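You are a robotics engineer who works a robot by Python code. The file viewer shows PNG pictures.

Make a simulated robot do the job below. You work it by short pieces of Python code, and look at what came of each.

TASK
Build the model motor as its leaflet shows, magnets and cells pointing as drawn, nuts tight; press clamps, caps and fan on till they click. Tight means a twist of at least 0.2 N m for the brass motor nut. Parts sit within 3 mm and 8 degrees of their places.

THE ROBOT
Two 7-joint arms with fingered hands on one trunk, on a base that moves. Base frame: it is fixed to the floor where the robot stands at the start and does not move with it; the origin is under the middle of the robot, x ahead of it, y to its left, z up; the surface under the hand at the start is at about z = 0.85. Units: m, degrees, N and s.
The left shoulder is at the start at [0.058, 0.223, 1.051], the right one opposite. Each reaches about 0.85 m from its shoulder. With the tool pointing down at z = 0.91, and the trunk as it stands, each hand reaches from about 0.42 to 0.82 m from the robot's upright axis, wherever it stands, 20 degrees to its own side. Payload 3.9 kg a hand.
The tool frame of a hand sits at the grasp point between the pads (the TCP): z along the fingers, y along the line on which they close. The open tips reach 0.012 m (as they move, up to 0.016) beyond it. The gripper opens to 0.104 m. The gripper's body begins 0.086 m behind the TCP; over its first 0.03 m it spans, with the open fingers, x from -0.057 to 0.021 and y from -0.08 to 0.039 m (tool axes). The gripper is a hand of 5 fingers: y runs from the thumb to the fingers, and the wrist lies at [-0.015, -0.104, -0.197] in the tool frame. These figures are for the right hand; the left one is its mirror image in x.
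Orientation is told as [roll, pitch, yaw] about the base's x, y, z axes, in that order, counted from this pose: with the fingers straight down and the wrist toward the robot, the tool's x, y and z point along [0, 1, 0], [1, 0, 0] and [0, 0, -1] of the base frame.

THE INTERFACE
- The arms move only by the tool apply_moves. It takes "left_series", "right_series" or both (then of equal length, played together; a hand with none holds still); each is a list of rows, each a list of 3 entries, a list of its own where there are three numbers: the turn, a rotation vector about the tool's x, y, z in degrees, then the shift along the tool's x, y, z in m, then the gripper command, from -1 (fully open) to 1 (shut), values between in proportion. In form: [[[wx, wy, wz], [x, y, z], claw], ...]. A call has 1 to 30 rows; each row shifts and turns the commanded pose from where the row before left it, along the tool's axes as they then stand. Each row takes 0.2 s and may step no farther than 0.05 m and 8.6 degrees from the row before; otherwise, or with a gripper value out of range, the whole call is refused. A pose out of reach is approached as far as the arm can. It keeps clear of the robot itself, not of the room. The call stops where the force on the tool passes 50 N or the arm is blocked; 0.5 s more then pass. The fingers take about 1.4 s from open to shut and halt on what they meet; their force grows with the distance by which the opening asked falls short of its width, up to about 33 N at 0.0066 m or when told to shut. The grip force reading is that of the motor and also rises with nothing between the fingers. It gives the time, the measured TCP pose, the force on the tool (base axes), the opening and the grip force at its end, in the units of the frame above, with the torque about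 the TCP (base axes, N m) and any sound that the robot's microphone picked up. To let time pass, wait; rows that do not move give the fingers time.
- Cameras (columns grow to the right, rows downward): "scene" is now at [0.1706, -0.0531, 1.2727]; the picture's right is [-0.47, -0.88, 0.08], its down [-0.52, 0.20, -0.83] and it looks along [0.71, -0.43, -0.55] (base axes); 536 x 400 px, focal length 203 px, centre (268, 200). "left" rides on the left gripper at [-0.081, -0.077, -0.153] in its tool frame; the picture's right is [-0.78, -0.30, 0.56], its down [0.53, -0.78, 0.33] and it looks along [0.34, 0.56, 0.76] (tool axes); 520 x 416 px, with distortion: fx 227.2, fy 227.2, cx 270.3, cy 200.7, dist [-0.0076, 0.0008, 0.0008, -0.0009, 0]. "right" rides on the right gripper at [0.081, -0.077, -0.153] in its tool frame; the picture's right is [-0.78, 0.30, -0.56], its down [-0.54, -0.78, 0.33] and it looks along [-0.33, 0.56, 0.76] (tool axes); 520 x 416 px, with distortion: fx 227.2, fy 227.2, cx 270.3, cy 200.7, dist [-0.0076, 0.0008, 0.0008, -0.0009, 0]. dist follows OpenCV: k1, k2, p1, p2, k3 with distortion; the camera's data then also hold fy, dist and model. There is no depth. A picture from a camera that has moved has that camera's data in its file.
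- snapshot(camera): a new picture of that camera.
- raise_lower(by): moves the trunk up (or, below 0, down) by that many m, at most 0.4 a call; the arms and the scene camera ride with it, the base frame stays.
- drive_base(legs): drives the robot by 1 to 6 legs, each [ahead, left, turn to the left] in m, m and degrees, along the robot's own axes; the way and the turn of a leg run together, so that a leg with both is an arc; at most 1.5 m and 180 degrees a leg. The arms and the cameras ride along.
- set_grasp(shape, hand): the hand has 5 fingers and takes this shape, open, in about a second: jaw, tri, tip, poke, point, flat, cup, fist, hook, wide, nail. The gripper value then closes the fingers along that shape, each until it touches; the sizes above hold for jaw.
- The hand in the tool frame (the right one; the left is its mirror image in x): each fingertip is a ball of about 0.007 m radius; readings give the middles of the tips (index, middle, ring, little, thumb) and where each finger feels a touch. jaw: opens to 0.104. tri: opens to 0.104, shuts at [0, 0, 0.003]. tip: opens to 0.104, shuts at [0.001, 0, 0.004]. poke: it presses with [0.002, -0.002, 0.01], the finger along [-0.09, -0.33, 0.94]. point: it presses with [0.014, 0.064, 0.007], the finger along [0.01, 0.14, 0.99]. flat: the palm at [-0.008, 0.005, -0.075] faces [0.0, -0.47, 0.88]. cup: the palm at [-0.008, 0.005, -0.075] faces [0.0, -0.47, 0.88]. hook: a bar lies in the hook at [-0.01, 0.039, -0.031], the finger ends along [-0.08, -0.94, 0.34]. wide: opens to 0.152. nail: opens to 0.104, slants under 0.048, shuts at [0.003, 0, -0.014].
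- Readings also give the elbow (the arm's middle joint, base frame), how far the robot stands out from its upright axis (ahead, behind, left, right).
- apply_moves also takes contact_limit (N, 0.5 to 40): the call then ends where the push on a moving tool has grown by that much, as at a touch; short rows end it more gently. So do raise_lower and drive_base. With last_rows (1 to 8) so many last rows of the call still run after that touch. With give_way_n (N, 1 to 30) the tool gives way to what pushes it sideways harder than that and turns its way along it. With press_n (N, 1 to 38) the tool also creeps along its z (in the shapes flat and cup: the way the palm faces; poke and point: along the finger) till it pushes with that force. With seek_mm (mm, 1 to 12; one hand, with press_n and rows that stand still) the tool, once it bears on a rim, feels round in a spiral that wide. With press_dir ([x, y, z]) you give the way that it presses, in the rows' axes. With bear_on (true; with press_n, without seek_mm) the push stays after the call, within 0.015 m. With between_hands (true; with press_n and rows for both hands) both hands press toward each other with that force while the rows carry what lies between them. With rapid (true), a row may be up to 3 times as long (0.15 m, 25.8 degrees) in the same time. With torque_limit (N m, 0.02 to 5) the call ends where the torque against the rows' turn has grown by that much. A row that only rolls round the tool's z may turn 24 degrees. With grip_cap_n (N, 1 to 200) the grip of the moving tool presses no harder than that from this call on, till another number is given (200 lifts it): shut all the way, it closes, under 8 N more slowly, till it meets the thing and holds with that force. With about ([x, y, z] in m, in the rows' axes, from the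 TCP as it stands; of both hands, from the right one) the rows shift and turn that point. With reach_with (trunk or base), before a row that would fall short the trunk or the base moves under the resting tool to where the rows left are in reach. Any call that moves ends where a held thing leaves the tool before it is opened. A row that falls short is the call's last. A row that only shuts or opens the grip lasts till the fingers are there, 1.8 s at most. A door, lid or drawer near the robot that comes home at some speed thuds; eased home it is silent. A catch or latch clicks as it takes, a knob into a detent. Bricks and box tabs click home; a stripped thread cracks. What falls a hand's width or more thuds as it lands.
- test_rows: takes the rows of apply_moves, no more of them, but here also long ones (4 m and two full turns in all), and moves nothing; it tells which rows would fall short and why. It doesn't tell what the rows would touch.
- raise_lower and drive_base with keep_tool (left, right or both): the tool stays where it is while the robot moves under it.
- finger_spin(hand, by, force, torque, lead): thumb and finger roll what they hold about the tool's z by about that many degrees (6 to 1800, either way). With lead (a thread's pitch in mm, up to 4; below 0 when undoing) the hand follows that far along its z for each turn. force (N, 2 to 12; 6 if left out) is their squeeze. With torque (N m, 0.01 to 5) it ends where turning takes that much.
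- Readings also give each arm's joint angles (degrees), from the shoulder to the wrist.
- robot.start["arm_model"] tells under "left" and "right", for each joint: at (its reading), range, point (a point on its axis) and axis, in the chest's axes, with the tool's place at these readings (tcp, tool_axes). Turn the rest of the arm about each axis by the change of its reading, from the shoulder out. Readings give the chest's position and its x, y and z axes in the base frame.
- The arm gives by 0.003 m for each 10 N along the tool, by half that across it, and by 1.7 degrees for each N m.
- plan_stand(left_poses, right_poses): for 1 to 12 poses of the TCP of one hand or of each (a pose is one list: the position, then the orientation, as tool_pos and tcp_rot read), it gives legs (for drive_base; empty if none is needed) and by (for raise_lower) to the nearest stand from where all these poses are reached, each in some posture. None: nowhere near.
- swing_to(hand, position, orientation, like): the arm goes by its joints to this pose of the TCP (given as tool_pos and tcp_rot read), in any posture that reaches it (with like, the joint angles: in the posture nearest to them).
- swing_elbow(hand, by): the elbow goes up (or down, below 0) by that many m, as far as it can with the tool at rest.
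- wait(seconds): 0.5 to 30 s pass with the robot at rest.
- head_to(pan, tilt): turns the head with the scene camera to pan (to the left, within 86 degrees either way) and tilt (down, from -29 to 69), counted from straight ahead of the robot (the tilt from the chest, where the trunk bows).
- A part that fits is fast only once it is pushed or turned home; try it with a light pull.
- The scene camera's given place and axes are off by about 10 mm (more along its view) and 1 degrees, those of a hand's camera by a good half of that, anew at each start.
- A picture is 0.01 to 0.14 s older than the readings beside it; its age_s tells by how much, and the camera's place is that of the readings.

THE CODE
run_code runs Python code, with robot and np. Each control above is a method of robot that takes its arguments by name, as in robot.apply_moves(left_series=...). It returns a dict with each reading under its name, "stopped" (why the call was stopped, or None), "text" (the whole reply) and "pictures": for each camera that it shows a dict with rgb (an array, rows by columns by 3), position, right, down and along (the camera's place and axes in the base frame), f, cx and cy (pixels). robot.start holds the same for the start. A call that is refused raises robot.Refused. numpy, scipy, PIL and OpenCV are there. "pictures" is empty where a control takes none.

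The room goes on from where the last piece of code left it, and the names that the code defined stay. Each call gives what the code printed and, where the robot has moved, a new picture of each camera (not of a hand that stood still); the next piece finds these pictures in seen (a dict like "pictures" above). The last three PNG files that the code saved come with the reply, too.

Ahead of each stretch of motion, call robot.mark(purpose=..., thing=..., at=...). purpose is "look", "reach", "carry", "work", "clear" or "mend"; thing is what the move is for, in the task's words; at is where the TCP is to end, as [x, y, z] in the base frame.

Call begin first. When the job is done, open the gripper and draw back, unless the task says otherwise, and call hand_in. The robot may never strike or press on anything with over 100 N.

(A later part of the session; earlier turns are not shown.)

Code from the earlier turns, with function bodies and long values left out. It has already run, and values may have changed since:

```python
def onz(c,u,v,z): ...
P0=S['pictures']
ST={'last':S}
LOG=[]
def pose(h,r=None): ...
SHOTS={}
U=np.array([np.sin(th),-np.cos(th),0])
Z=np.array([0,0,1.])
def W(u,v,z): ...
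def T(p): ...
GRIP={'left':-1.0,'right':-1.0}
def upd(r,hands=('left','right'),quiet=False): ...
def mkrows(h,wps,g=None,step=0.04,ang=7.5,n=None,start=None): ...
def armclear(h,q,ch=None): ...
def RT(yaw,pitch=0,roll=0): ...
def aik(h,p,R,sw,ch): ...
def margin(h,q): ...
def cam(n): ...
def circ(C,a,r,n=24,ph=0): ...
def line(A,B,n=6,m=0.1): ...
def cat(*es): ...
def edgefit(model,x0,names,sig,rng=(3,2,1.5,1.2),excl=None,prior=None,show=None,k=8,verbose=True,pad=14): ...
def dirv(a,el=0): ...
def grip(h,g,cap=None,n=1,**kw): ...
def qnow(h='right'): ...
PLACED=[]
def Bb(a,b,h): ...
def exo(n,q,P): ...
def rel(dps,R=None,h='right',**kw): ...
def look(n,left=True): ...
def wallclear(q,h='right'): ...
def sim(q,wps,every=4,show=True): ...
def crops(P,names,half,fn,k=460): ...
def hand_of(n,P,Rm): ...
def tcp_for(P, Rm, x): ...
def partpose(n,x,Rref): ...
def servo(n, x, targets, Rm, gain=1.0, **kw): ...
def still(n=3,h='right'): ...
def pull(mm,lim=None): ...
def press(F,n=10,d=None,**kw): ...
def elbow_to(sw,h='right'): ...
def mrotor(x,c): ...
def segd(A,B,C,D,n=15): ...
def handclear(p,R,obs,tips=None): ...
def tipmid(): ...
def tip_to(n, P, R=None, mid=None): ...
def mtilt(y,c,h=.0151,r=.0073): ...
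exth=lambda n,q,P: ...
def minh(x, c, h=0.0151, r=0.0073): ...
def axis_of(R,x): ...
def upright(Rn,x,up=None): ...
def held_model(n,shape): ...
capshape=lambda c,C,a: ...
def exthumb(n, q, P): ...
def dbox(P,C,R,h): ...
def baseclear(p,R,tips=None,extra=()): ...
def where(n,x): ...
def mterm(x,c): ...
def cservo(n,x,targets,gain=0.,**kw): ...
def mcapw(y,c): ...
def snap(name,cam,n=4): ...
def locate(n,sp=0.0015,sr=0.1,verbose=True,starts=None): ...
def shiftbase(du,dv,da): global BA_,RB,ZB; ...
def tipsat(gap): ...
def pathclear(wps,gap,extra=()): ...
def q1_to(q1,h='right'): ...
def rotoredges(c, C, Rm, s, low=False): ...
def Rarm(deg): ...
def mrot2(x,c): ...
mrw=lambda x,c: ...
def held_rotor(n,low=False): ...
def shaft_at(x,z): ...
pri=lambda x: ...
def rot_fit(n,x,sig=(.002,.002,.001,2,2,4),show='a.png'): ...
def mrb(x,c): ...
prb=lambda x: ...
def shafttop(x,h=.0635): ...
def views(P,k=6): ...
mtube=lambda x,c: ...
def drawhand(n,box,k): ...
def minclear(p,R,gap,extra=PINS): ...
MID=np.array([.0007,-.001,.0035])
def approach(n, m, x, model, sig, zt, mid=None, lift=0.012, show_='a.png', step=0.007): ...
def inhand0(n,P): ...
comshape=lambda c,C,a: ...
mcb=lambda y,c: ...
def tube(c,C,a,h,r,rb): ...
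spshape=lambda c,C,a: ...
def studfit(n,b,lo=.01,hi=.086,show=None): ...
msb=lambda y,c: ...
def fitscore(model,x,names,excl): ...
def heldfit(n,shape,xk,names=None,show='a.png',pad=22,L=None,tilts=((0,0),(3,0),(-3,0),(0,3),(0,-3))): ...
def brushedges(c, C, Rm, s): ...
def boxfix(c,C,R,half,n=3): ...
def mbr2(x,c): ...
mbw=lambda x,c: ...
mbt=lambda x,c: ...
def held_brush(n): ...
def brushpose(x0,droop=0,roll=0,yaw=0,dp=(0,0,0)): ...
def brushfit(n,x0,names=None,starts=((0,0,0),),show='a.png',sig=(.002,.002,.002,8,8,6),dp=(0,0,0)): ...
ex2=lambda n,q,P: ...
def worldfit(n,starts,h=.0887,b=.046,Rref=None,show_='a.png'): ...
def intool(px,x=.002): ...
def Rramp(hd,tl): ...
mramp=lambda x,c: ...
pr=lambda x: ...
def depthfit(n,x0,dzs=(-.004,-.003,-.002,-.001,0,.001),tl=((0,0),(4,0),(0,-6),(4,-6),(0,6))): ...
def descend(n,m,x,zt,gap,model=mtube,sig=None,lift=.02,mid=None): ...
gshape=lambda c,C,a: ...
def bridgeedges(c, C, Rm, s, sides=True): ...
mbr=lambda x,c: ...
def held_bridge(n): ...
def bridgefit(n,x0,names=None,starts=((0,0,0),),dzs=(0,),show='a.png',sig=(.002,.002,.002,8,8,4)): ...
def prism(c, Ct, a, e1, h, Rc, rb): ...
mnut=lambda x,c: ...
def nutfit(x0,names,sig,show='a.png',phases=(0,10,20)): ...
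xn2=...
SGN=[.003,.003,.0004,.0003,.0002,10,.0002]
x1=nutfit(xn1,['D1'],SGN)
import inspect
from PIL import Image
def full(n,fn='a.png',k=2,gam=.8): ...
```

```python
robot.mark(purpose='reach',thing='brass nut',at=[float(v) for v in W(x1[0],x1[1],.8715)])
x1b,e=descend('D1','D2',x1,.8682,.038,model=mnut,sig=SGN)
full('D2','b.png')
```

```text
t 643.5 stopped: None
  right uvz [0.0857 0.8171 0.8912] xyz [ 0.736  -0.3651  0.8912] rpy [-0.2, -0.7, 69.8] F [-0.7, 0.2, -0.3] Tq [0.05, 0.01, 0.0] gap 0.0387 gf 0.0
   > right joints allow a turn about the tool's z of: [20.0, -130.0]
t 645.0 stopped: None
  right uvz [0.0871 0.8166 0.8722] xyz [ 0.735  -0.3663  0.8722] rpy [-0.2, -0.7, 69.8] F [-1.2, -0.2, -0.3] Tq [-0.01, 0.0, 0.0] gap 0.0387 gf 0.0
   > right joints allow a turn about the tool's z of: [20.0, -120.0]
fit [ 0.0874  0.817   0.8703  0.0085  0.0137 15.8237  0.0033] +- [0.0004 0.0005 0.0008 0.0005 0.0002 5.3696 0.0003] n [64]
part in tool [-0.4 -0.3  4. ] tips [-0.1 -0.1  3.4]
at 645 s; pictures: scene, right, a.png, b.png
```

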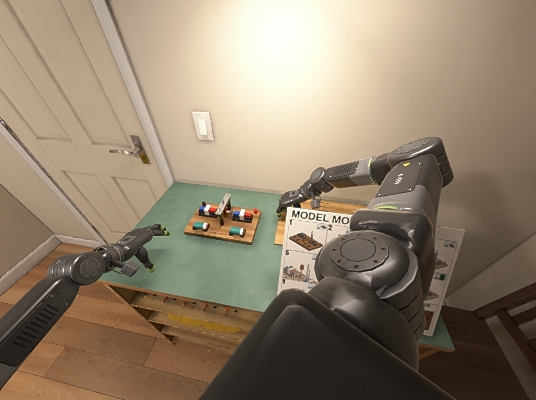

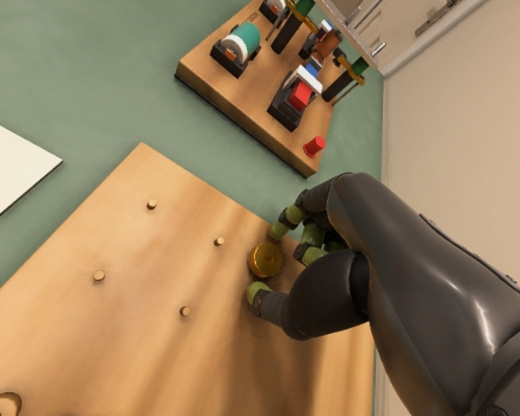

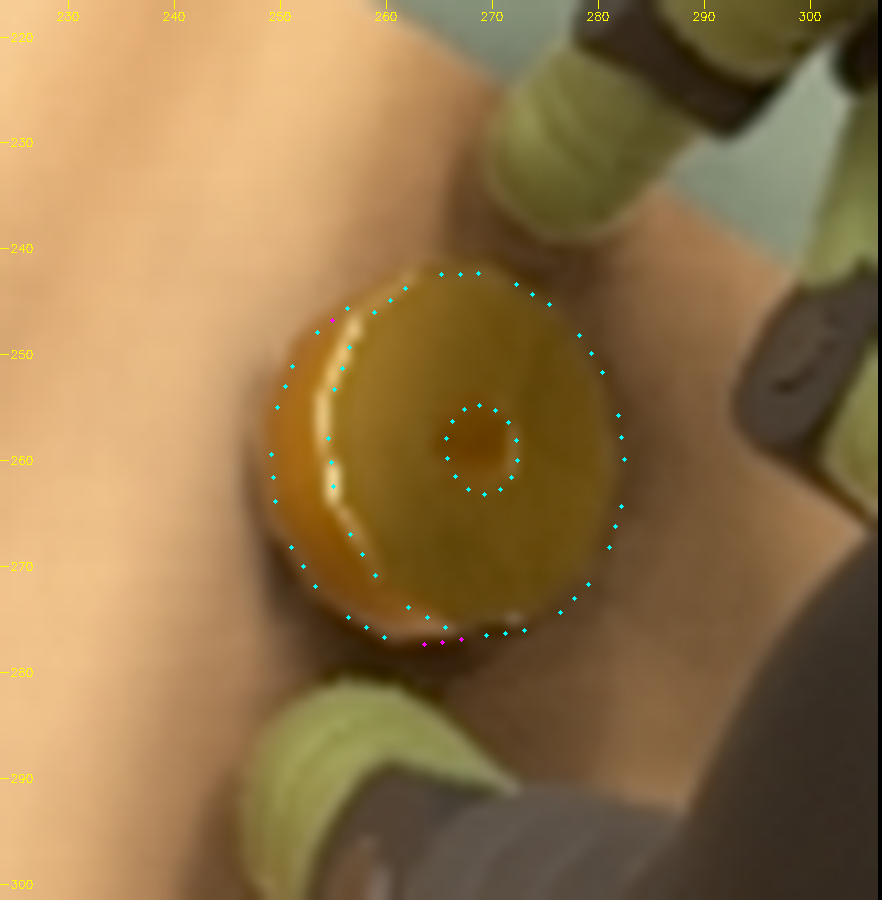

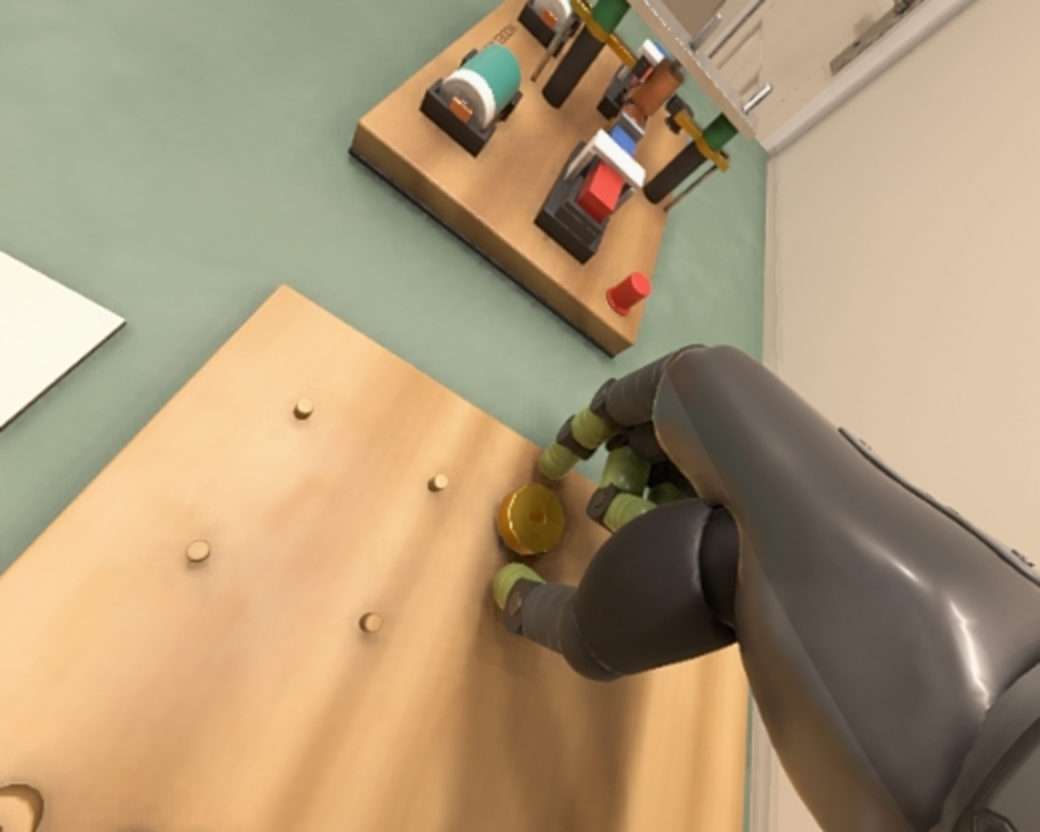

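```python
R=pose('right')[1]
rel(-Z*.0012+R@np.array([-.0004,0,0]),step=.001,contact_limit=2.)
r=grip('right',1,cap=7)
snap('D3','right'); full('D3','b.png'); print(r['text'][-900:])
```

```text
t 645.8 stopped: None
  right uvz [0.0886 0.8187 0.8715] xyz [ 0.7365 -0.3684  0.8715] rpy [-0.2, -0.7, 69.8] F [-0.4, -0.7, -0.6] Tq [0.01, 0.0, 0.0] gap 0.0387 gf 0.0
   > right joints allow a turn about the tool's z of: [20.0, -120.0]
t 647.4 stopped: None
  right uvz [0.0887 0.8187 0.8713] xyz [ 0.7364 -0.3685  0.8713] rpy [-0.2, -0.7, 69.8] F [0.6, 0.5, 0.1] Tq [-0.03, -0.01, -0.01] gap 0.0245 gf 2.8
   > left_mean force: [-0.15, 0.09, 0.14]
   > right_mean force: [0.09, -0.05, 0.07]
   > right_touch: [[0.0011, 0.0137, 0.0044], -, -, -, [0.0013, -0.0128, 0.0026]]
   > right joints allow a turn about the tool's z of: [20.0, -120.0]
  tips [[-0.0006, 0.0182, 0.0046], [-0.0095, -0.0041, -0.0529], [-0.0249, -0.0069, -0.0603], [-0.0356, -0.0083, -0.0666], [-0.0005, -0.0189, 0.0029]]
: [-0.2, -0.7, 69.8]
right_ft_force: [0.6, 0.5, 0.1]
right_mean force: [0.09, -0.05, 0.07]
right_wrist_torque: [-0.03, -0.01, -0.01]
right_finger_gap: 0.0245
right_gripper_force: 2.8
right_shape: tip
right_fingertips: [[-0.0006, 0.0182, 0.0046], [-0.0095, -0.0041, -0.0529], [-0.0249, -0.0069, -0.0603], [-0.0356, -0.0083, -0.0666], [-0.0005, -0.0189, 0.0029]]
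right_touch: [[0.0011, 0.0137, 0.0044], -, -, -, [0.0013, -0.0128, 0.0026]]
right_joint angles: [61.6, 92.8, -101.1, 80.2, 150.7, -32.5, -83.1]
right_elbow: [0.4869, -0.5595, 1.2578]
right joints allow a turn about the tool's z of: [20.0, -120.0]
trunk travel left (down, up): [-0.376, 0.015]
robot x, y, heading: [0.1114, -0.1618, 42.2]
stands out: [0.608, 0.315, 0.313, 0.697]
chest position: [0.0872, -0.1821, 1.26]
chest axes: [[0.7391, 0.6736, -0.0024], [-0.6736, 0.7391, 0.0028], [0.0037, -0.0004, 1.0]]
head pan, tilt: [-51.9, 42.0]
at 647 s; pictures: scene, right, b.png
```

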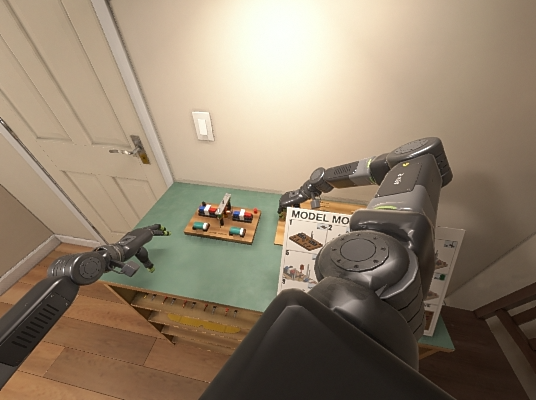

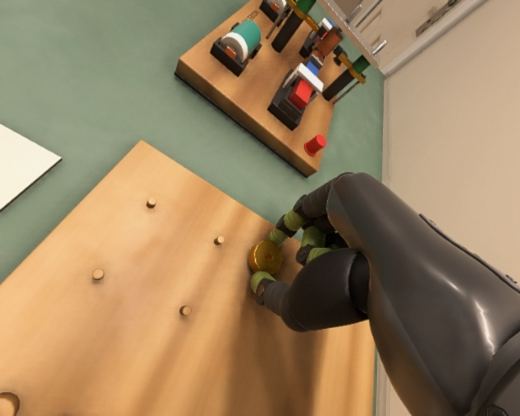

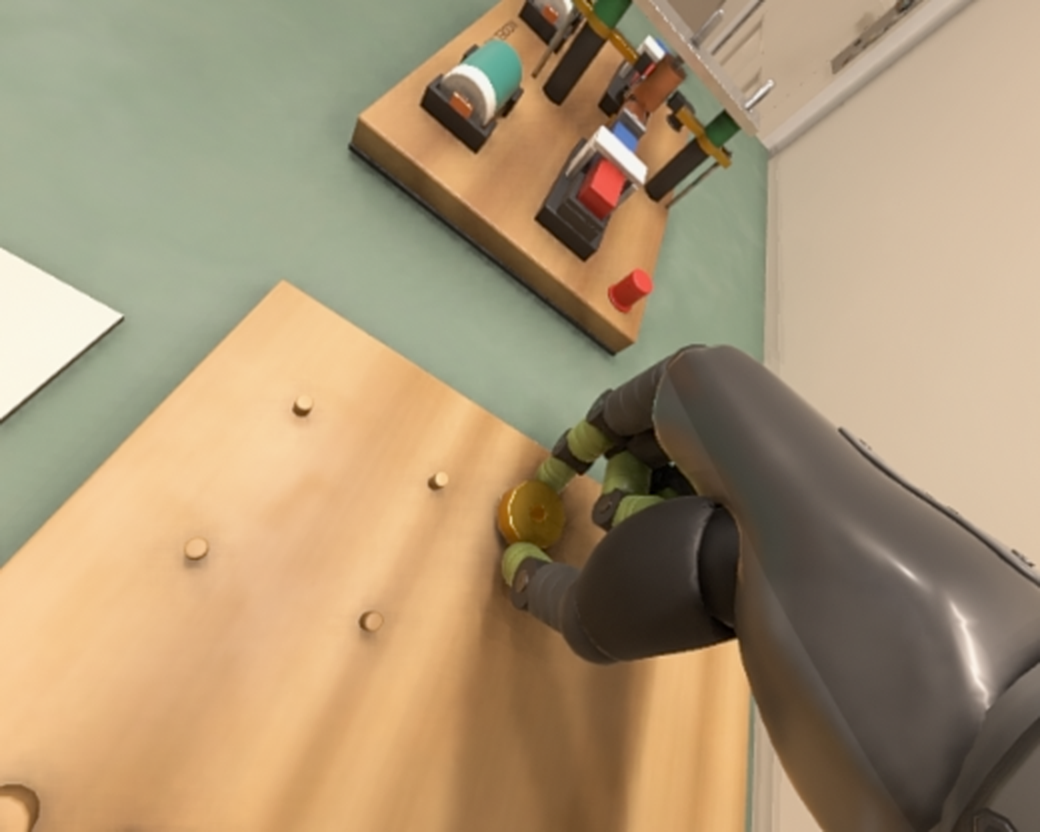

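```python
R=pose('right')[1]; p=pose('right')[0]
Pst=Bb(0,.046,.090); print(T(Pst))
wpsN=[(p+Z*.02,R),(W(.06,.819,.94),R),(W(-.04,.82,.985),R),(Pst+Z*.025,R)]
sim(qnow(),wpsN)
c=cam('D3'); xx=edgefit(mnut,x1b,['D3'],SGN,excl=exo,show='a.png',pad=22); print(c['R'].T@(W(xx[0],xx[1],xx[2])-c['p']))
```

```text
[-0.1639  0.8197  0.9627]
   [0.037 0.819 0.95 ] yaw   90 [ 66  94 -88  85 127 -41 -58] sw 71 leaf 88 wall 114
   [-0.071  0.82   0.986] yaw   90 [ 72  80 -82  79 112 -47 -39] sw 84 leaf 69 wall 112
   [-0.164  0.82   0.988] yaw   90 [ 75  65 -82  67 107 -50 -35] sw 89 leaf 56 wall 111
   err 0.0002 min leaf 56 wall 111 margin 17 end [ 75  65 -82  67 107 -50 -35] sw 89
fit [ 0.088   0.817   0.8703  0.0085  0.0136 16.3839  0.0033] +- [0.0004 0.0005 0.0008 0.0004 0.0002 5.9012 0.0002] n [40]
[0.0016 0.0007 0.001 ]
at 647 s; pictures: a.png
```

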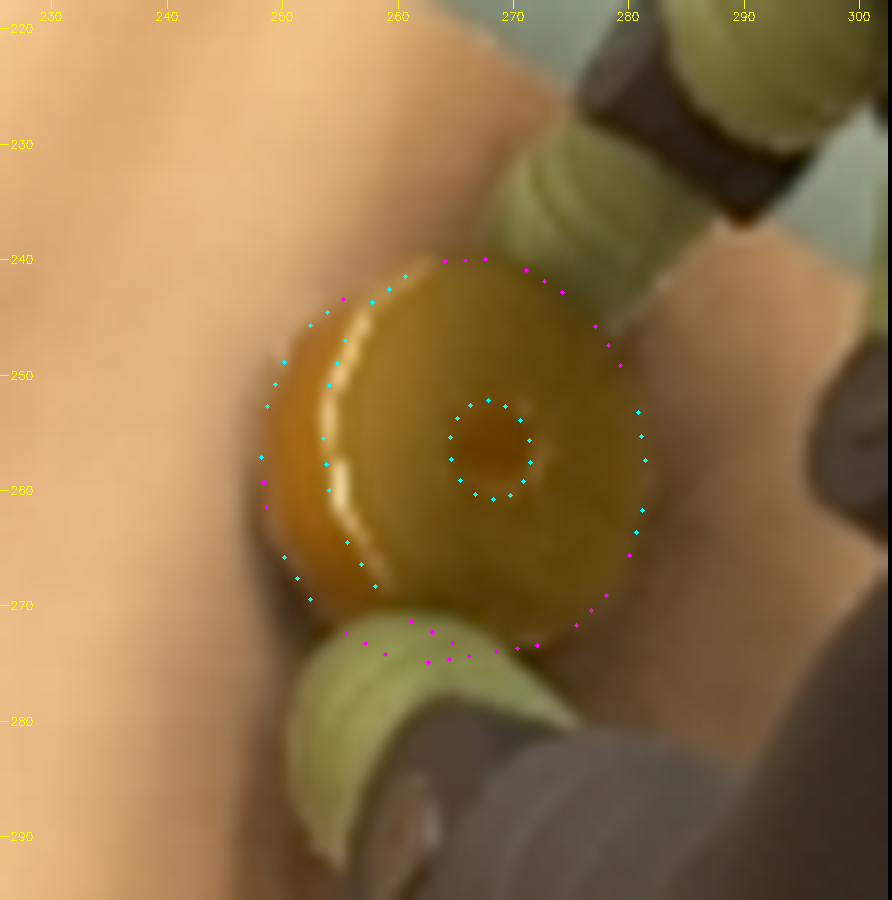

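```python
R=pose('right')[1]; p=pose('right')[0]
tgt=Pst+Z*.024-R@np.array([.0012,.0005,0])
robot.mark(purpose='carry',thing='brass nut',at=[float(v) for v in tgt])
rows=mkrows('right',[(p+Z*.002,R),(p+Z*.008,R),(p+Z*.02,R),(W(.06,.819,.94),R),(W(-.04,.82,.985),R),(tgt+U*.02+Z*.003,R),(tgt,R)],None,.03,7.5)
print(len(rows))
r=upd(robot.apply_moves(right_series=rows),('right',)); print(r['right_fingertips'])
look('D4'); full('D4','a.png'); full('D4l','b.png')
```

```text
12
t 649.1 stopped: stopped in row 7 (right hand): the held thing left the tool; the commanded pose is now the measured one
  right uvz [0.019  0.8191 0.9587] xyz [ 0.7611 -0.3033  0.9587] rpy [-0.2, -0.8, 69.8] F [0.4, -0.2, -0.5] Tq [0.04, -0.02, -0.01] gap 0.0148 gf 0.2
   > right joints allow a turn about the tool's z of: [20.0, -130.0]
   > stopped in row 7 (right hand): the held thing left the tool; the commanded pose is now the measured one
[[0.0015, 0.0151, 0.0048], [-0.0096, -0.004, -0.0473], [-0.0246, -0.0067, -0.0559], [-0.0365, -0.0081, -0.0622], [0.0003, -0.0129, 0.0034]]
  locate D4 rot [-0.02 -0.02  0.06] shift mm [-0.7   1.45 -0.13] n 207 score 138 med|r| 0.21
  locate D4l rot [-0.09  0.05  0.12] shift mm [-1.53  1.21 -0.73] n 241 score 165 med|r| 0.24
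at 649 s; pictures: scene, right, a.png, b.png
```

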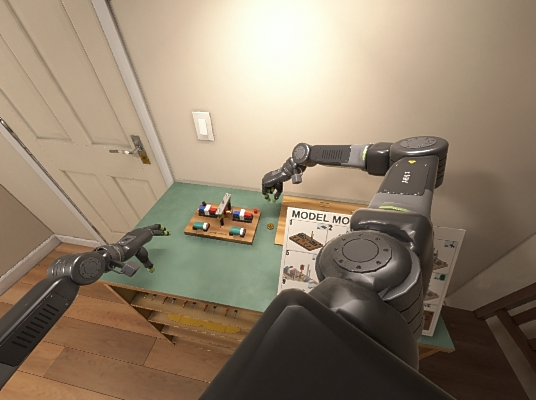

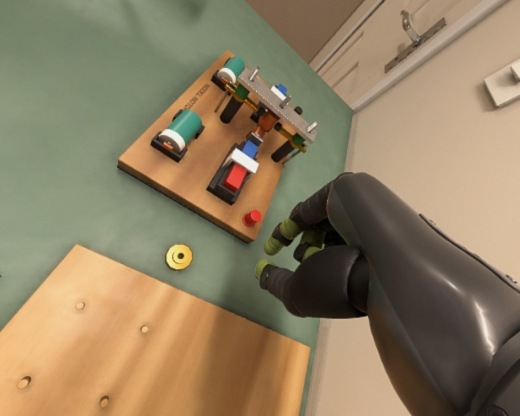

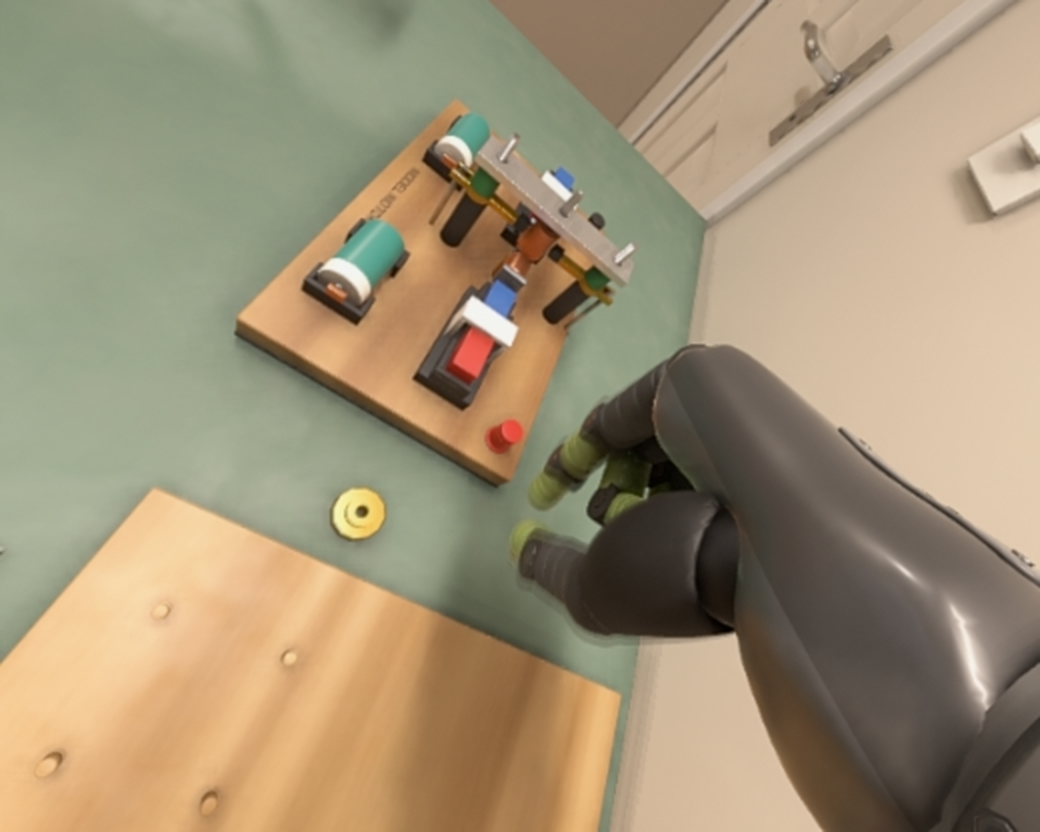

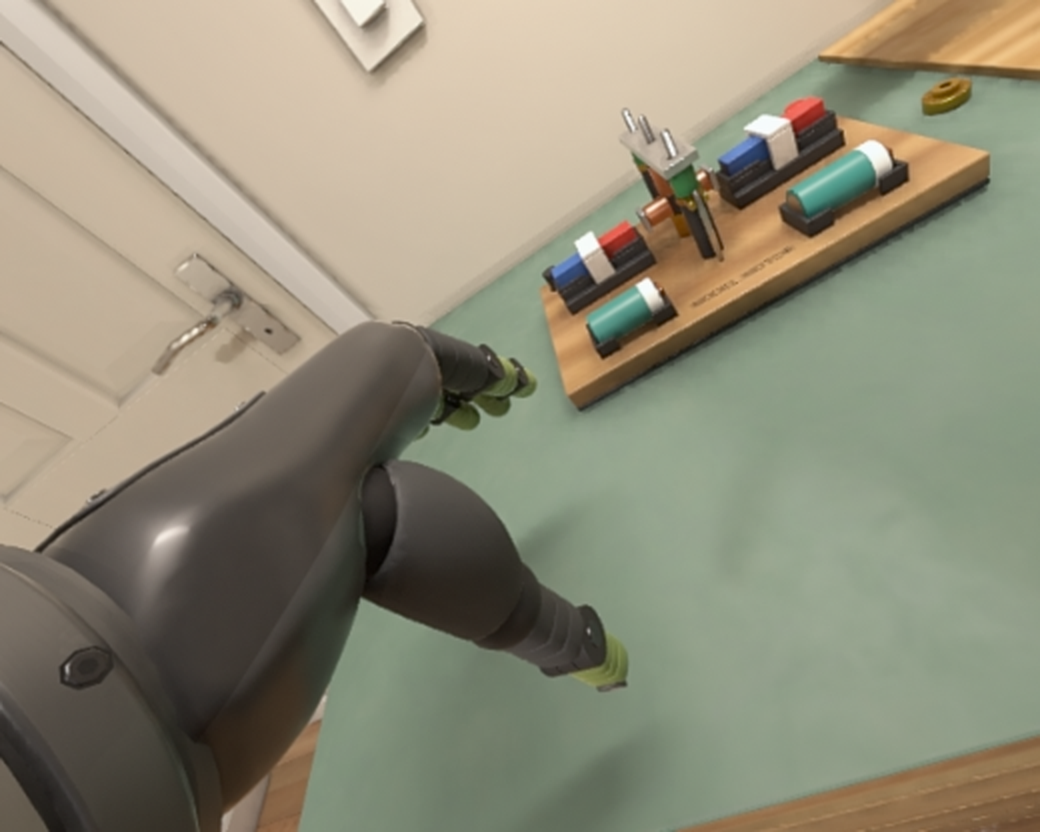

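```python
snap('D5','right'); locate('D5'); snap('D5l','left'); locate('D5l')
P0=onz(cam('D5'),[[180,256]],0.862)[0] if True else None
print(T(P0))
crops(P0,['D5','D5l'],.022,'a.png',k=600)
seen_=set()
for r in LOG:
    sh=r.get('right_shape'); g=r.get('right_finger_gap')
    if sh in('nail','tri','jaw') and g is not None:
        key=(sh,round(g*1000/3), 'right_touch' in r)
        if key in seen_: continue
        seen_.add(key)
        t=np.array(r['right_fingertips'])*1e3
        print(sh,'gap %.1f gf %.1f'%(g*1e3,r['right_gripper_force']),'I',t[0],'M',t[1],'T',t[4],r.get('right_touch'))
```

```text
locate D5 rot [-0.02 -0.01  0.06] shift mm [-1.03  1.51 -0.26] n 207 score 139 med|r| 0.23
  locate D5l rot [-0.09  0.05  0.12] shift mm [-1.55  1.22 -0.7 ] n 240 score 165 med|r| 0.24
Traceback (most recent call last):
  File "code326", line 2, in <module>
    P0=onz(cam('D5'),[[180,256]],0.862)[0] if True else None
       ~~~^^^^^^^^^^^^^^^^^^^^^^^^^^^^^
TypeError: onz() missing 1 required positional argument: 'z'
at 649 s; pictures: none, as the robot has not moved
```

```python
P0=onz(cam('D5'),180,256,0.862); print(T(P0))
crops(P0,['D5','D5l'],.022,'a.png',k=600)
seen_=set()
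for r in LOG:
    sh=r.get('right_shape'); g=r.get('right_finger_gap')
    if sh in('nail','tri','jaw') and g is not None:
        key=(sh,round(g*1000/3), 'right_touch' in r)
        if key in seen_: continue
        seen_.add(key)
        t=np.array(r['right_fingertips'])*1e3
        print(sh,'gap %.1f gf %.1f'%(g*1e3,r['right_gripper_force']),'I',t[0],'M',t[1],'T',t[4],r.get('right_touch'))
```

```text
[0.0249 0.7729 0.862 ]
jaw gap 103.6 gf 0.2 I [ 6.  57.9  3.4] M [-10.3  59.2   4.1] T [  0.3 -59.5   1.7] None
tri gap 102.3 gf 0.1 I [ 7.6 58.1  2.7] M [-9.  59.3  3.9] T [  0.3 -59.5   1.7] None
tri gap 45.0 gf 0.1 I [ 8.1 29.   3.8] M [-8.9 29.1  3. ] T [  0.6 -29.8   3.4] None
tri gap 34.6 gf 0.0 I [ 6.9 25.   4. ] M [-9.3 25.2  3.8] T [  0.4 -25.3   3.4] None
tri gap 35.0 gf 0.1 I [ 6.9 25.   4. ] M [-9.3 25.2  3.8] T [  0.4 -25.3   3.4] [None, [-0.0091, 0.0463, -0.0038], None, None, None]
tri gap 21.1 gf 10.1 I [ 9.6 15.8  3.9] M [-9.2 15.7  3.7] T [ -0.2 -19.2   3. ] [[0.0091, 0.0108, 0.0042], [-0.0083, 0.0116, 0.0036], None, None, [-0.0006, -0.0139, 0.0027]]
tri gap 18.8 gf 10.1 I [ 9.6 15.8  3.9] M [-9.2 15.7  3.7] T [ -0.2 -19.2   3. ] [[0.0089, 0.0118, 0.0049], [-0.0091, 0.0112, 0.0035], None, None, [0.0008, -0.0139, 0.0027]]
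tri gap 33.7 gf 0.0 I [ 9.2 23.2  3.9] M [-8.1 25.2  3.6] T [  0.2 -25.4   2.8] None
nail gap 97.9 gf 0.1 I [-0.6 57.1  2.6] M [ -8.9  -4.1 -46.6] T [  1.  -58.4   2.4] None
nail gap 27.5 gf 0.1 I [  1.2  20.6 -12.8] M [ -8.9  -4.1 -46.6] T [  2.3 -22.8 -14.9] None
nail gap 28.4 gf 0.0 I [  1.9  22.3 -13.7] M [ -8.9  -4.1 -46.6] T [  2.3 -22.8 -14.9] [[0.0057, 0.0186, -0.0055], None, None, None, None]
nail gap 28.6 gf 0.1 I [  1.9  22.3 -13.7] M [ -8.9  -4.1 -46.6] T [  2.3 -22.8 -14.9] [[0.0058, 0.018, -0.0075], None, None, None, None]
nail gap 13.1 gf 4.7 I [  2.9  13.7 -14.9] M [ -9.3  -2.5 -55.9] T [  1.8 -13.9 -15.1] [[0.0056, 0.0091, -0.0105], None, None, None, [0.0046, -0.0095, -0.0113]]
nail gap 9.9 gf 3.2 I [  4.    9.7 -14.1] M [ -8.9  -4.5 -53.8] T [  3.4 -13.5 -16.2] [[0.0017, 0.005, -0.0077], None, None, None, [0.0032, -0.0081, -0.0082]]
nail gap 7.0 gf 10.4 I [  4.9   8.9 -14. ] M [ -8.   -2.7 -57.9] T [  3.1 -14.4 -15.3] [[0.0018, 0.0046, -0.0094], None, None, None, [0.0006, -0.0078, -0.0086]]
nail gap 22.6 gf 0.1 I [  2.9  19.  -12.3] M [ -8.2  -3.4 -48.4] T [  2.1 -19.4 -14.2] None
nail gap 93.5 gf 0.1 I [-0.1 56.4  2.8] M [ -9.7  -4.3 -48.1] T [ -0.4 -57.    3.3] None
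nail gap 24.5 gf 0.1 I [  1.4  19.1 -14. ] M [ -9.3  -3.4 -47. ] T [  3.1 -19.3 -15. ] [[0.0058, 0.0144, -0.0068], None, None, None, [-0.0011, -0.0224, -0.0069]]
nail gap 0.2 gf 4.6 I [  3.7   5.4 -13.1] M [ -8.2  -3.6 -47.1] T [  3.2  -6.6 -14.7] None
nail gap 10.8 gf 0.0 I [  2.9  12.8 -14.2] M [ -8.9  -4.2 -47.7] T [  2.9 -12.7 -15.2] None
nail gap 8.7 gf 0.1 I [  3.8  11.9 -13.8] M [ -8.9  -4.2 -47.7] T [  2.5 -12.6 -14.9] None
nail gap 14.0 gf 0.0 I [  2.9  14.7 -14.3] M [ -8.1  -4.4 -47.7] T [  1.8 -14.7 -15. ] [None, None, None, None, [-0.0009, -0.0159, -0.0076]]
nail gap 2.4 gf 6.4 I [  3.9   6.6 -13.8] M [ -7.6  -2.7 -59. ] T [  3.  -11.1 -15.1] [[-0.0005, 0.0018, -0.008], None, None, None, [-0.0008, -0.0063, -0.0078]]
nail gap 16.4 gf 0.1 I [  2.9  15.5 -12.7] M [ -6.7  -4.1 -47.3] T [  1.8 -16.1 -14.8] None
nail gap 96.6 gf 0.0 I [ 0.1 59.2  2.2] M [ -6.7  -4.1 -47.3] T [  0.5 -59.1   2. ] None
nail gap 16.9 gf 0.0 I [  3.4  16.  -13.3] M [ -8.7  -3.4 -46.9] T [  2.3 -15.9 -15.4] [None, [-0.0115, 0.0044, -0.0232], None, None, [-0.0072, -0.0383, -0.0149]]
nail gap 20.6 gf 0.0 I [  2.2  16.6 -13. ] M [ -8.9  -3.5 -54.9] T [  1.5 -19.3 -14.9] None
nail gap 28.7 gf 0.1 I [  2.5  22.3 -13.5] M [ -8.7  -4.1 -47.4] T [  1.9 -21.6 -14.4] None
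at 649 s; pictures: a.png
```

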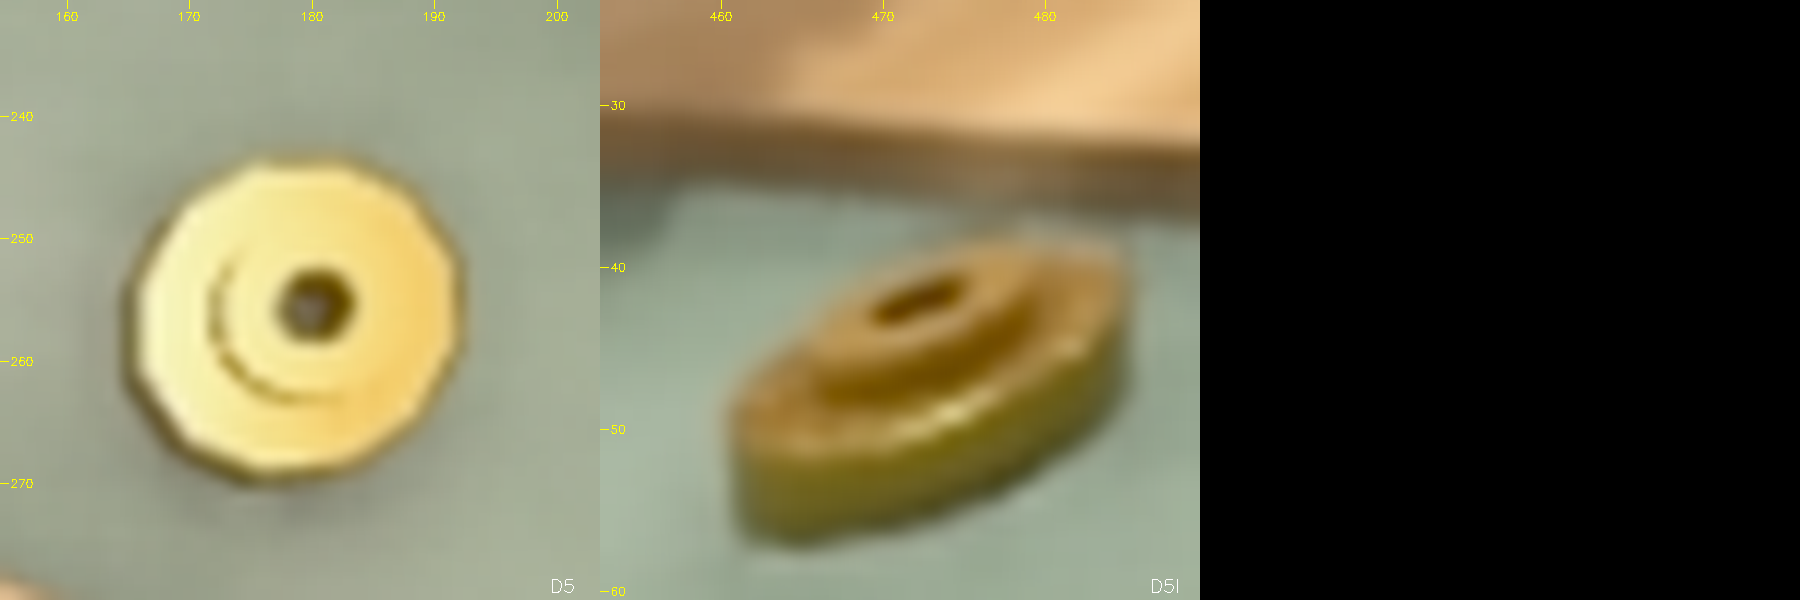

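```python
def mflip(x,c):
    # x: u,v,ztop of disc,h,Rc,phase,boss radius,boss height,bore
    Ct=W(x[0],x[1],x[2]); a=Z; e1=dirv(x[5]); e2=np.cross(a,e1); o=c['position']; es=[]; h=x[3]; Rc=x[4]
    vs=[Ct+Rc*(np.cos(k*np.pi/6)*e1+np.sin(k*np.pi/6)*e2) for k in range(13)]
    low=(o-Ct)@a<.5*np.linalg.norm(o-Ct)
    for k in range(12):
        A,B_=vs[k],vs[k+1]; m=(A+B_)/2; front=(o-m)@(m-Ct)>0
        P,Tn=line(A+(B_-A)*.15,B_-(B_-A)*.15,4); es.append((P,Tn,np.full(4,bool(front or not low)))); es.append((P-a*h,Tn,np.full(4,bool(front))))
    P,Tn=circ(Ct+a*x[7],a,x[8],14); es.append((P,Tn,np.full(len(P),True)))
    P,Tn=circ(Ct+a*x[7],a,x[6],24); fr=((o-P)*(P-Ct-a*x[7])).sum(1)>0; es.append((P,Tn,fr|low)); es.append((P-a*x[7],Tn,fr))
    s=np.cross(a,o-Ct); s/=np.linalg.norm(s)
    for sg in (1,-1):
        P,Tn=line(Ct+sg*s*Rc*.985-a*h*.2,Ct+sg*s*Rc*.985-a*h*.8,4); es.append((P,Tn,np.full(4,low)))
    return cat(*es)
SGF=[.003,.003,.002,.001,.0003,10,.001,.001,.0004]
res=[]
for ph in (0,10,20):
    x=edgefit(mflip,[.0245,.7729,.860,.008,.0137,ph,.007,.004,.0032],['D5','D5l'],SGF,verbose=False); res.append((fitscore(mflip,x,['D5','D5l'],None),x)); print(round(res[-1][0]),x)
xf=edgefit(mflip,max(res,key=lambda t:t[0])[1],['D5','D5l'],SGF,rng=(1.2,1),show='a.png',pad=6)
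print([n for n in SHOTS if n[0] in 'LH'])
```

```text
Traceback (most recent call last):
  File "code328", line 18, in <module>
    x=edgefit(mflip,[.0245,.7729,.860,.008,.0137,ph,.007,.004,.0032],['D5','D5l'],SGF,verbose=False); res.append((fitscore(mflip,x,['D5','D5l'],None),x)); print(round(res[-1][0]),x)
                                                                                                                  ~~~~~~~~^^^^^^^^^^^^^^^^^^^^^^^^^^^
  File "code202", line 4, in fitscore
    c=cam(n); P,Tn,vis=model(x,c); q=proj(c,P); vis=vis&~excl(n,q,P)&(q>2).all(1)&(q[:,0]<517)&(q[:,1]<413)
                                                         ~~~~^^^^^^^
TypeError: 'NoneType' object is not callable
at 649 s; pictures: none, as the robot has not moved
```

```python
exno=lambda n,q,P: np.zeros(len(P),bool)
res=[]
for ph in (0,10,20):
    x=edgefit(mflip,[.0245,.7729,.860,.008,.0137,ph,.007,.004,.0032],['D5','D5l'],SGF,verbose=False); res.append((fitscore(mflip,x,['D5','D5l'],exno),x)); print(round(res[-1][0]),x)
xf=edgefit(mflip,max(res,key=lambda t:t[0])[1],['D5','D5l'],SGF,rng=(1.2,1),show='a.png',pad=6)
print([n for n in SHOTS if n[0] in 'LH'])
```

```text
162 [  0.0245   0.7727   0.8578   0.0077   0.0132 -10.2993   0.0072   0.0051   0.0029]
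165 [ 0.0245  0.7727  0.8579  0.0078  0.0131 17.4828  0.0073  0.005   0.003 ]
166 [ 0.0246  0.7727  0.8579  0.0078  0.0131 17.4406  0.0072  0.0051  0.0029]
fit [ 0.0246  0.7727  0.8578  0.0078  0.0131 16.9827  0.0072  0.0052  0.0029] +- [0.0001 0.0001 0.0002 0.0003 0.0001 3.1527 0.0002 0.0003 0.0002] n [99, 100]
['L1', 'L2', 'L3', 'H1', 'H1l', 'H1s']
at 649 s; pictures: a.png
```

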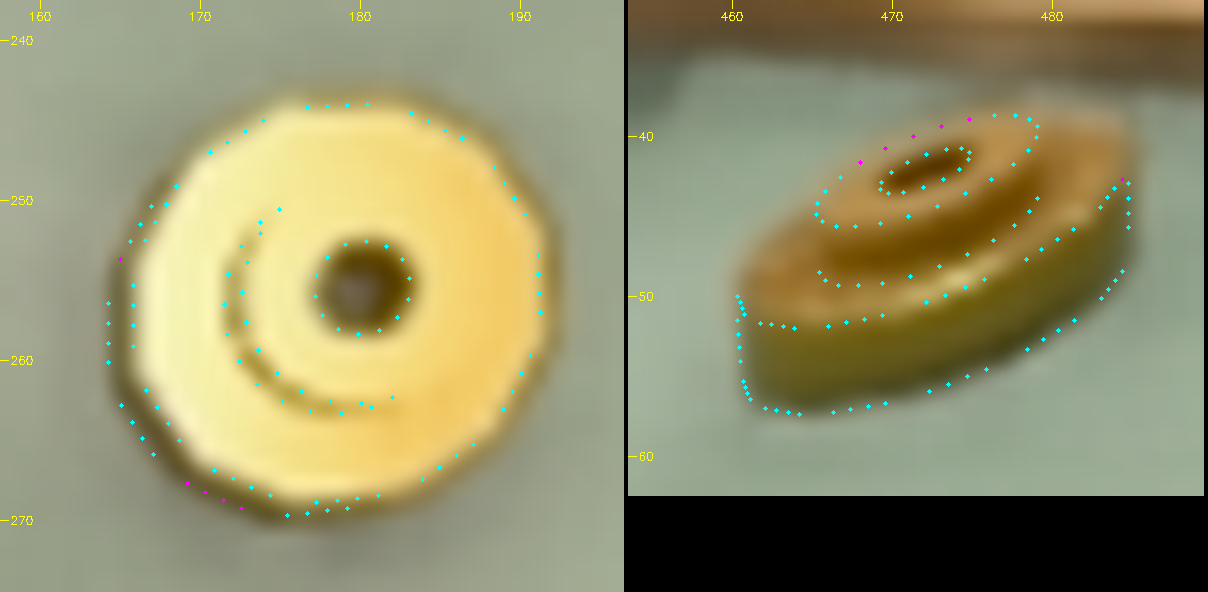

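```python
full('L2','a.png'); full('L3','b.png')
```

```text
at 649 s; pictures: a.png, b.png
```

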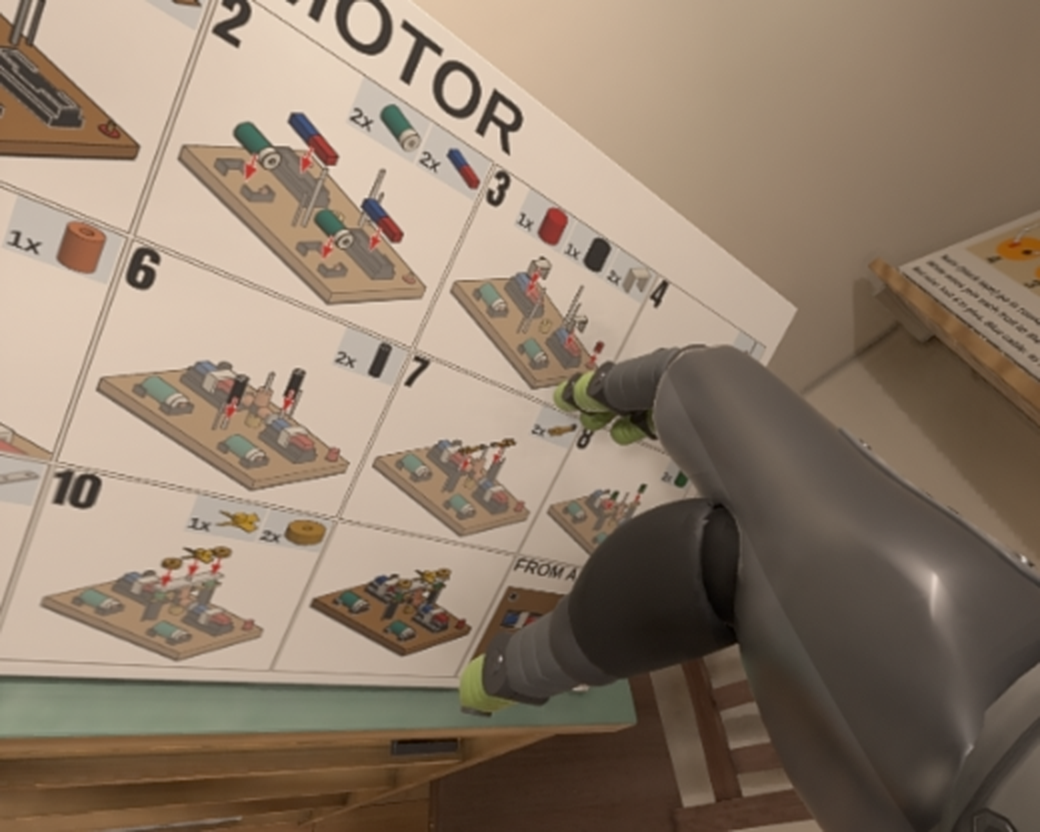

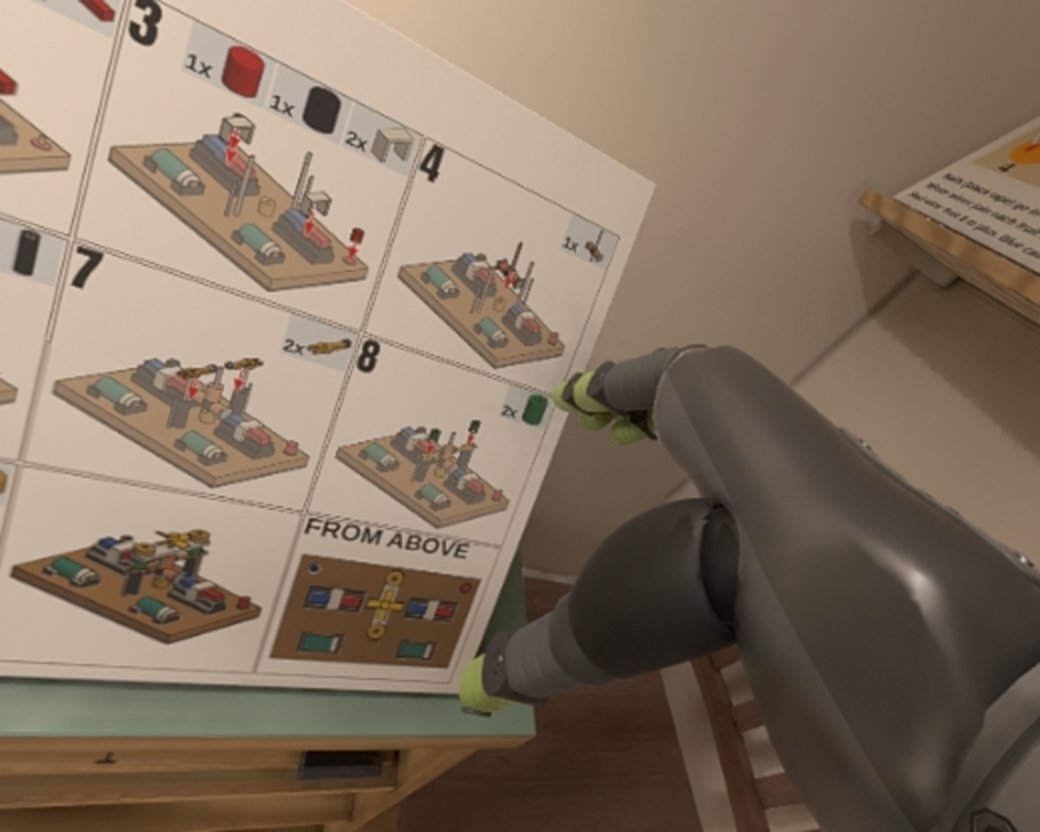

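```python
print(qnow().round(), [ (o[0],T(o[1]).round(3),np.round(o[2],3) if np.ndim(o[2])<2 else None) for o in PLACED][:4])
BALL=np.array([.0025,0,-.0142])
r=ST['last']; ch=(np.array(r['chest position']),np.array(r['chest axes']).T)
def opts(P,R,lm=.02):
    p=P-R@BALL; o=[]
    for sw in range(-60,150,10):
        for q in aik('right',p,R,sw,ch):
            o.append((sw,q,margin('right',q),armclear('right',q),wallclear(q)))
    return [t for t in o if t[3]>lm and t[2]>3 and t[4]>.02]
Pn=W(xf[0],xf[1],.8585)
for yaw,roll in [(3,-45),(33,-45),(63,-45),(93,-45),(63,42),(33,42),(3,42),(-27,42),(-57,42),(-87,42)]:
    o=opts(Pn,RT(yaw,0,roll)); print('yaw',yaw,'roll',roll,len(o))
    for t in o[::max(1,len(o)//4)]: print('    sw',t[0],t[1].round().astype(int),'m %.0f leaf %.0f wall %.0f'%(t[2],1e3*t[3],1e3*t[4]))
```

```text
[ 64.  92. -84.  86. 124. -42. -53.] [('box', array([-0.235,  0.698,  0.886]), None), ('box', array([-0.09 ,  0.7  ,  0.886]), None), ('box', array([-0.09 ,  0.775,  0.899]), None), ('box', array([-0.236,  0.773,  0.899]), None)]
yaw 3 roll -45 5
    sw -60 [  82  -16  130   84   -4   25 -121] m 7 leaf 138 wall 172
    sw -50 [  87  -11  139   84  -25   27 -106] m 8 leaf 137 wall 172
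    sw -50 [ 87 -11 139  84 155 -27  74] m 8 leaf 137 wall 172
    sw 50 [  86   48 -136   84 -120   89  -84] m 11 leaf 29 wall 172
    sw 50 [  86   48 -136   84   60  -89   96] m 11 leaf 29 wall 172
yaw 33 roll -45 3
    sw -60 [  83  -18  134  101 -139   18   -4] m 5 leaf 67 wall 187
    sw -50 [  89  -13  142  101 -130   24  -19] m 5 leaf 67 wall 187
    sw -50 [ 89 -13 142 101  50 -24 161] m 5 leaf 67 wall 186
yaw 63 roll -45 0
yaw 93 roll -45 0
yaw 63 roll 42 4
    sw 30 [  78   73 -143   62   30   52  100] m 4 leaf 57 wall 102
    sw 30 [  78   73 -143   62 -150  -52  -80] m 4 leaf 57 wall 102
    sw 40 [  64   77 -120   62   17   50  107] m 27 leaf 45 wall 102
    sw 50 [ 42  78 -90  62   4  49 114] m 57 leaf 31 wall 102
yaw 33 roll 42 2
    sw 40 [  78   86 -136   87   67   23   74] m 11 leaf 29 wall 166
    sw 40 [  78   86 -136   87 -113  -23 -106] m 11 leaf 29 wall 166
yaw 3 roll 42 0
yaw -27 roll 42 0
yaw -57 roll 42 2
    sw -60 [  81  -18  136  104 -139   19  117] m 5 leaf 39 wall 198
    sw -60 [ 81 -18 136 104  41 -19 -63] m 5 leaf 39 wall 198
yaw -87 roll 42 2
    sw -60 [ 80 -19 131  89   4  24  -6] m 4 leaf 125 wall 221
    sw -50 [ 85 -14 140  89 -19  25  11] m 7 leaf 125 wall 221
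at 649 s; pictures: none, as the robot has not moved
```

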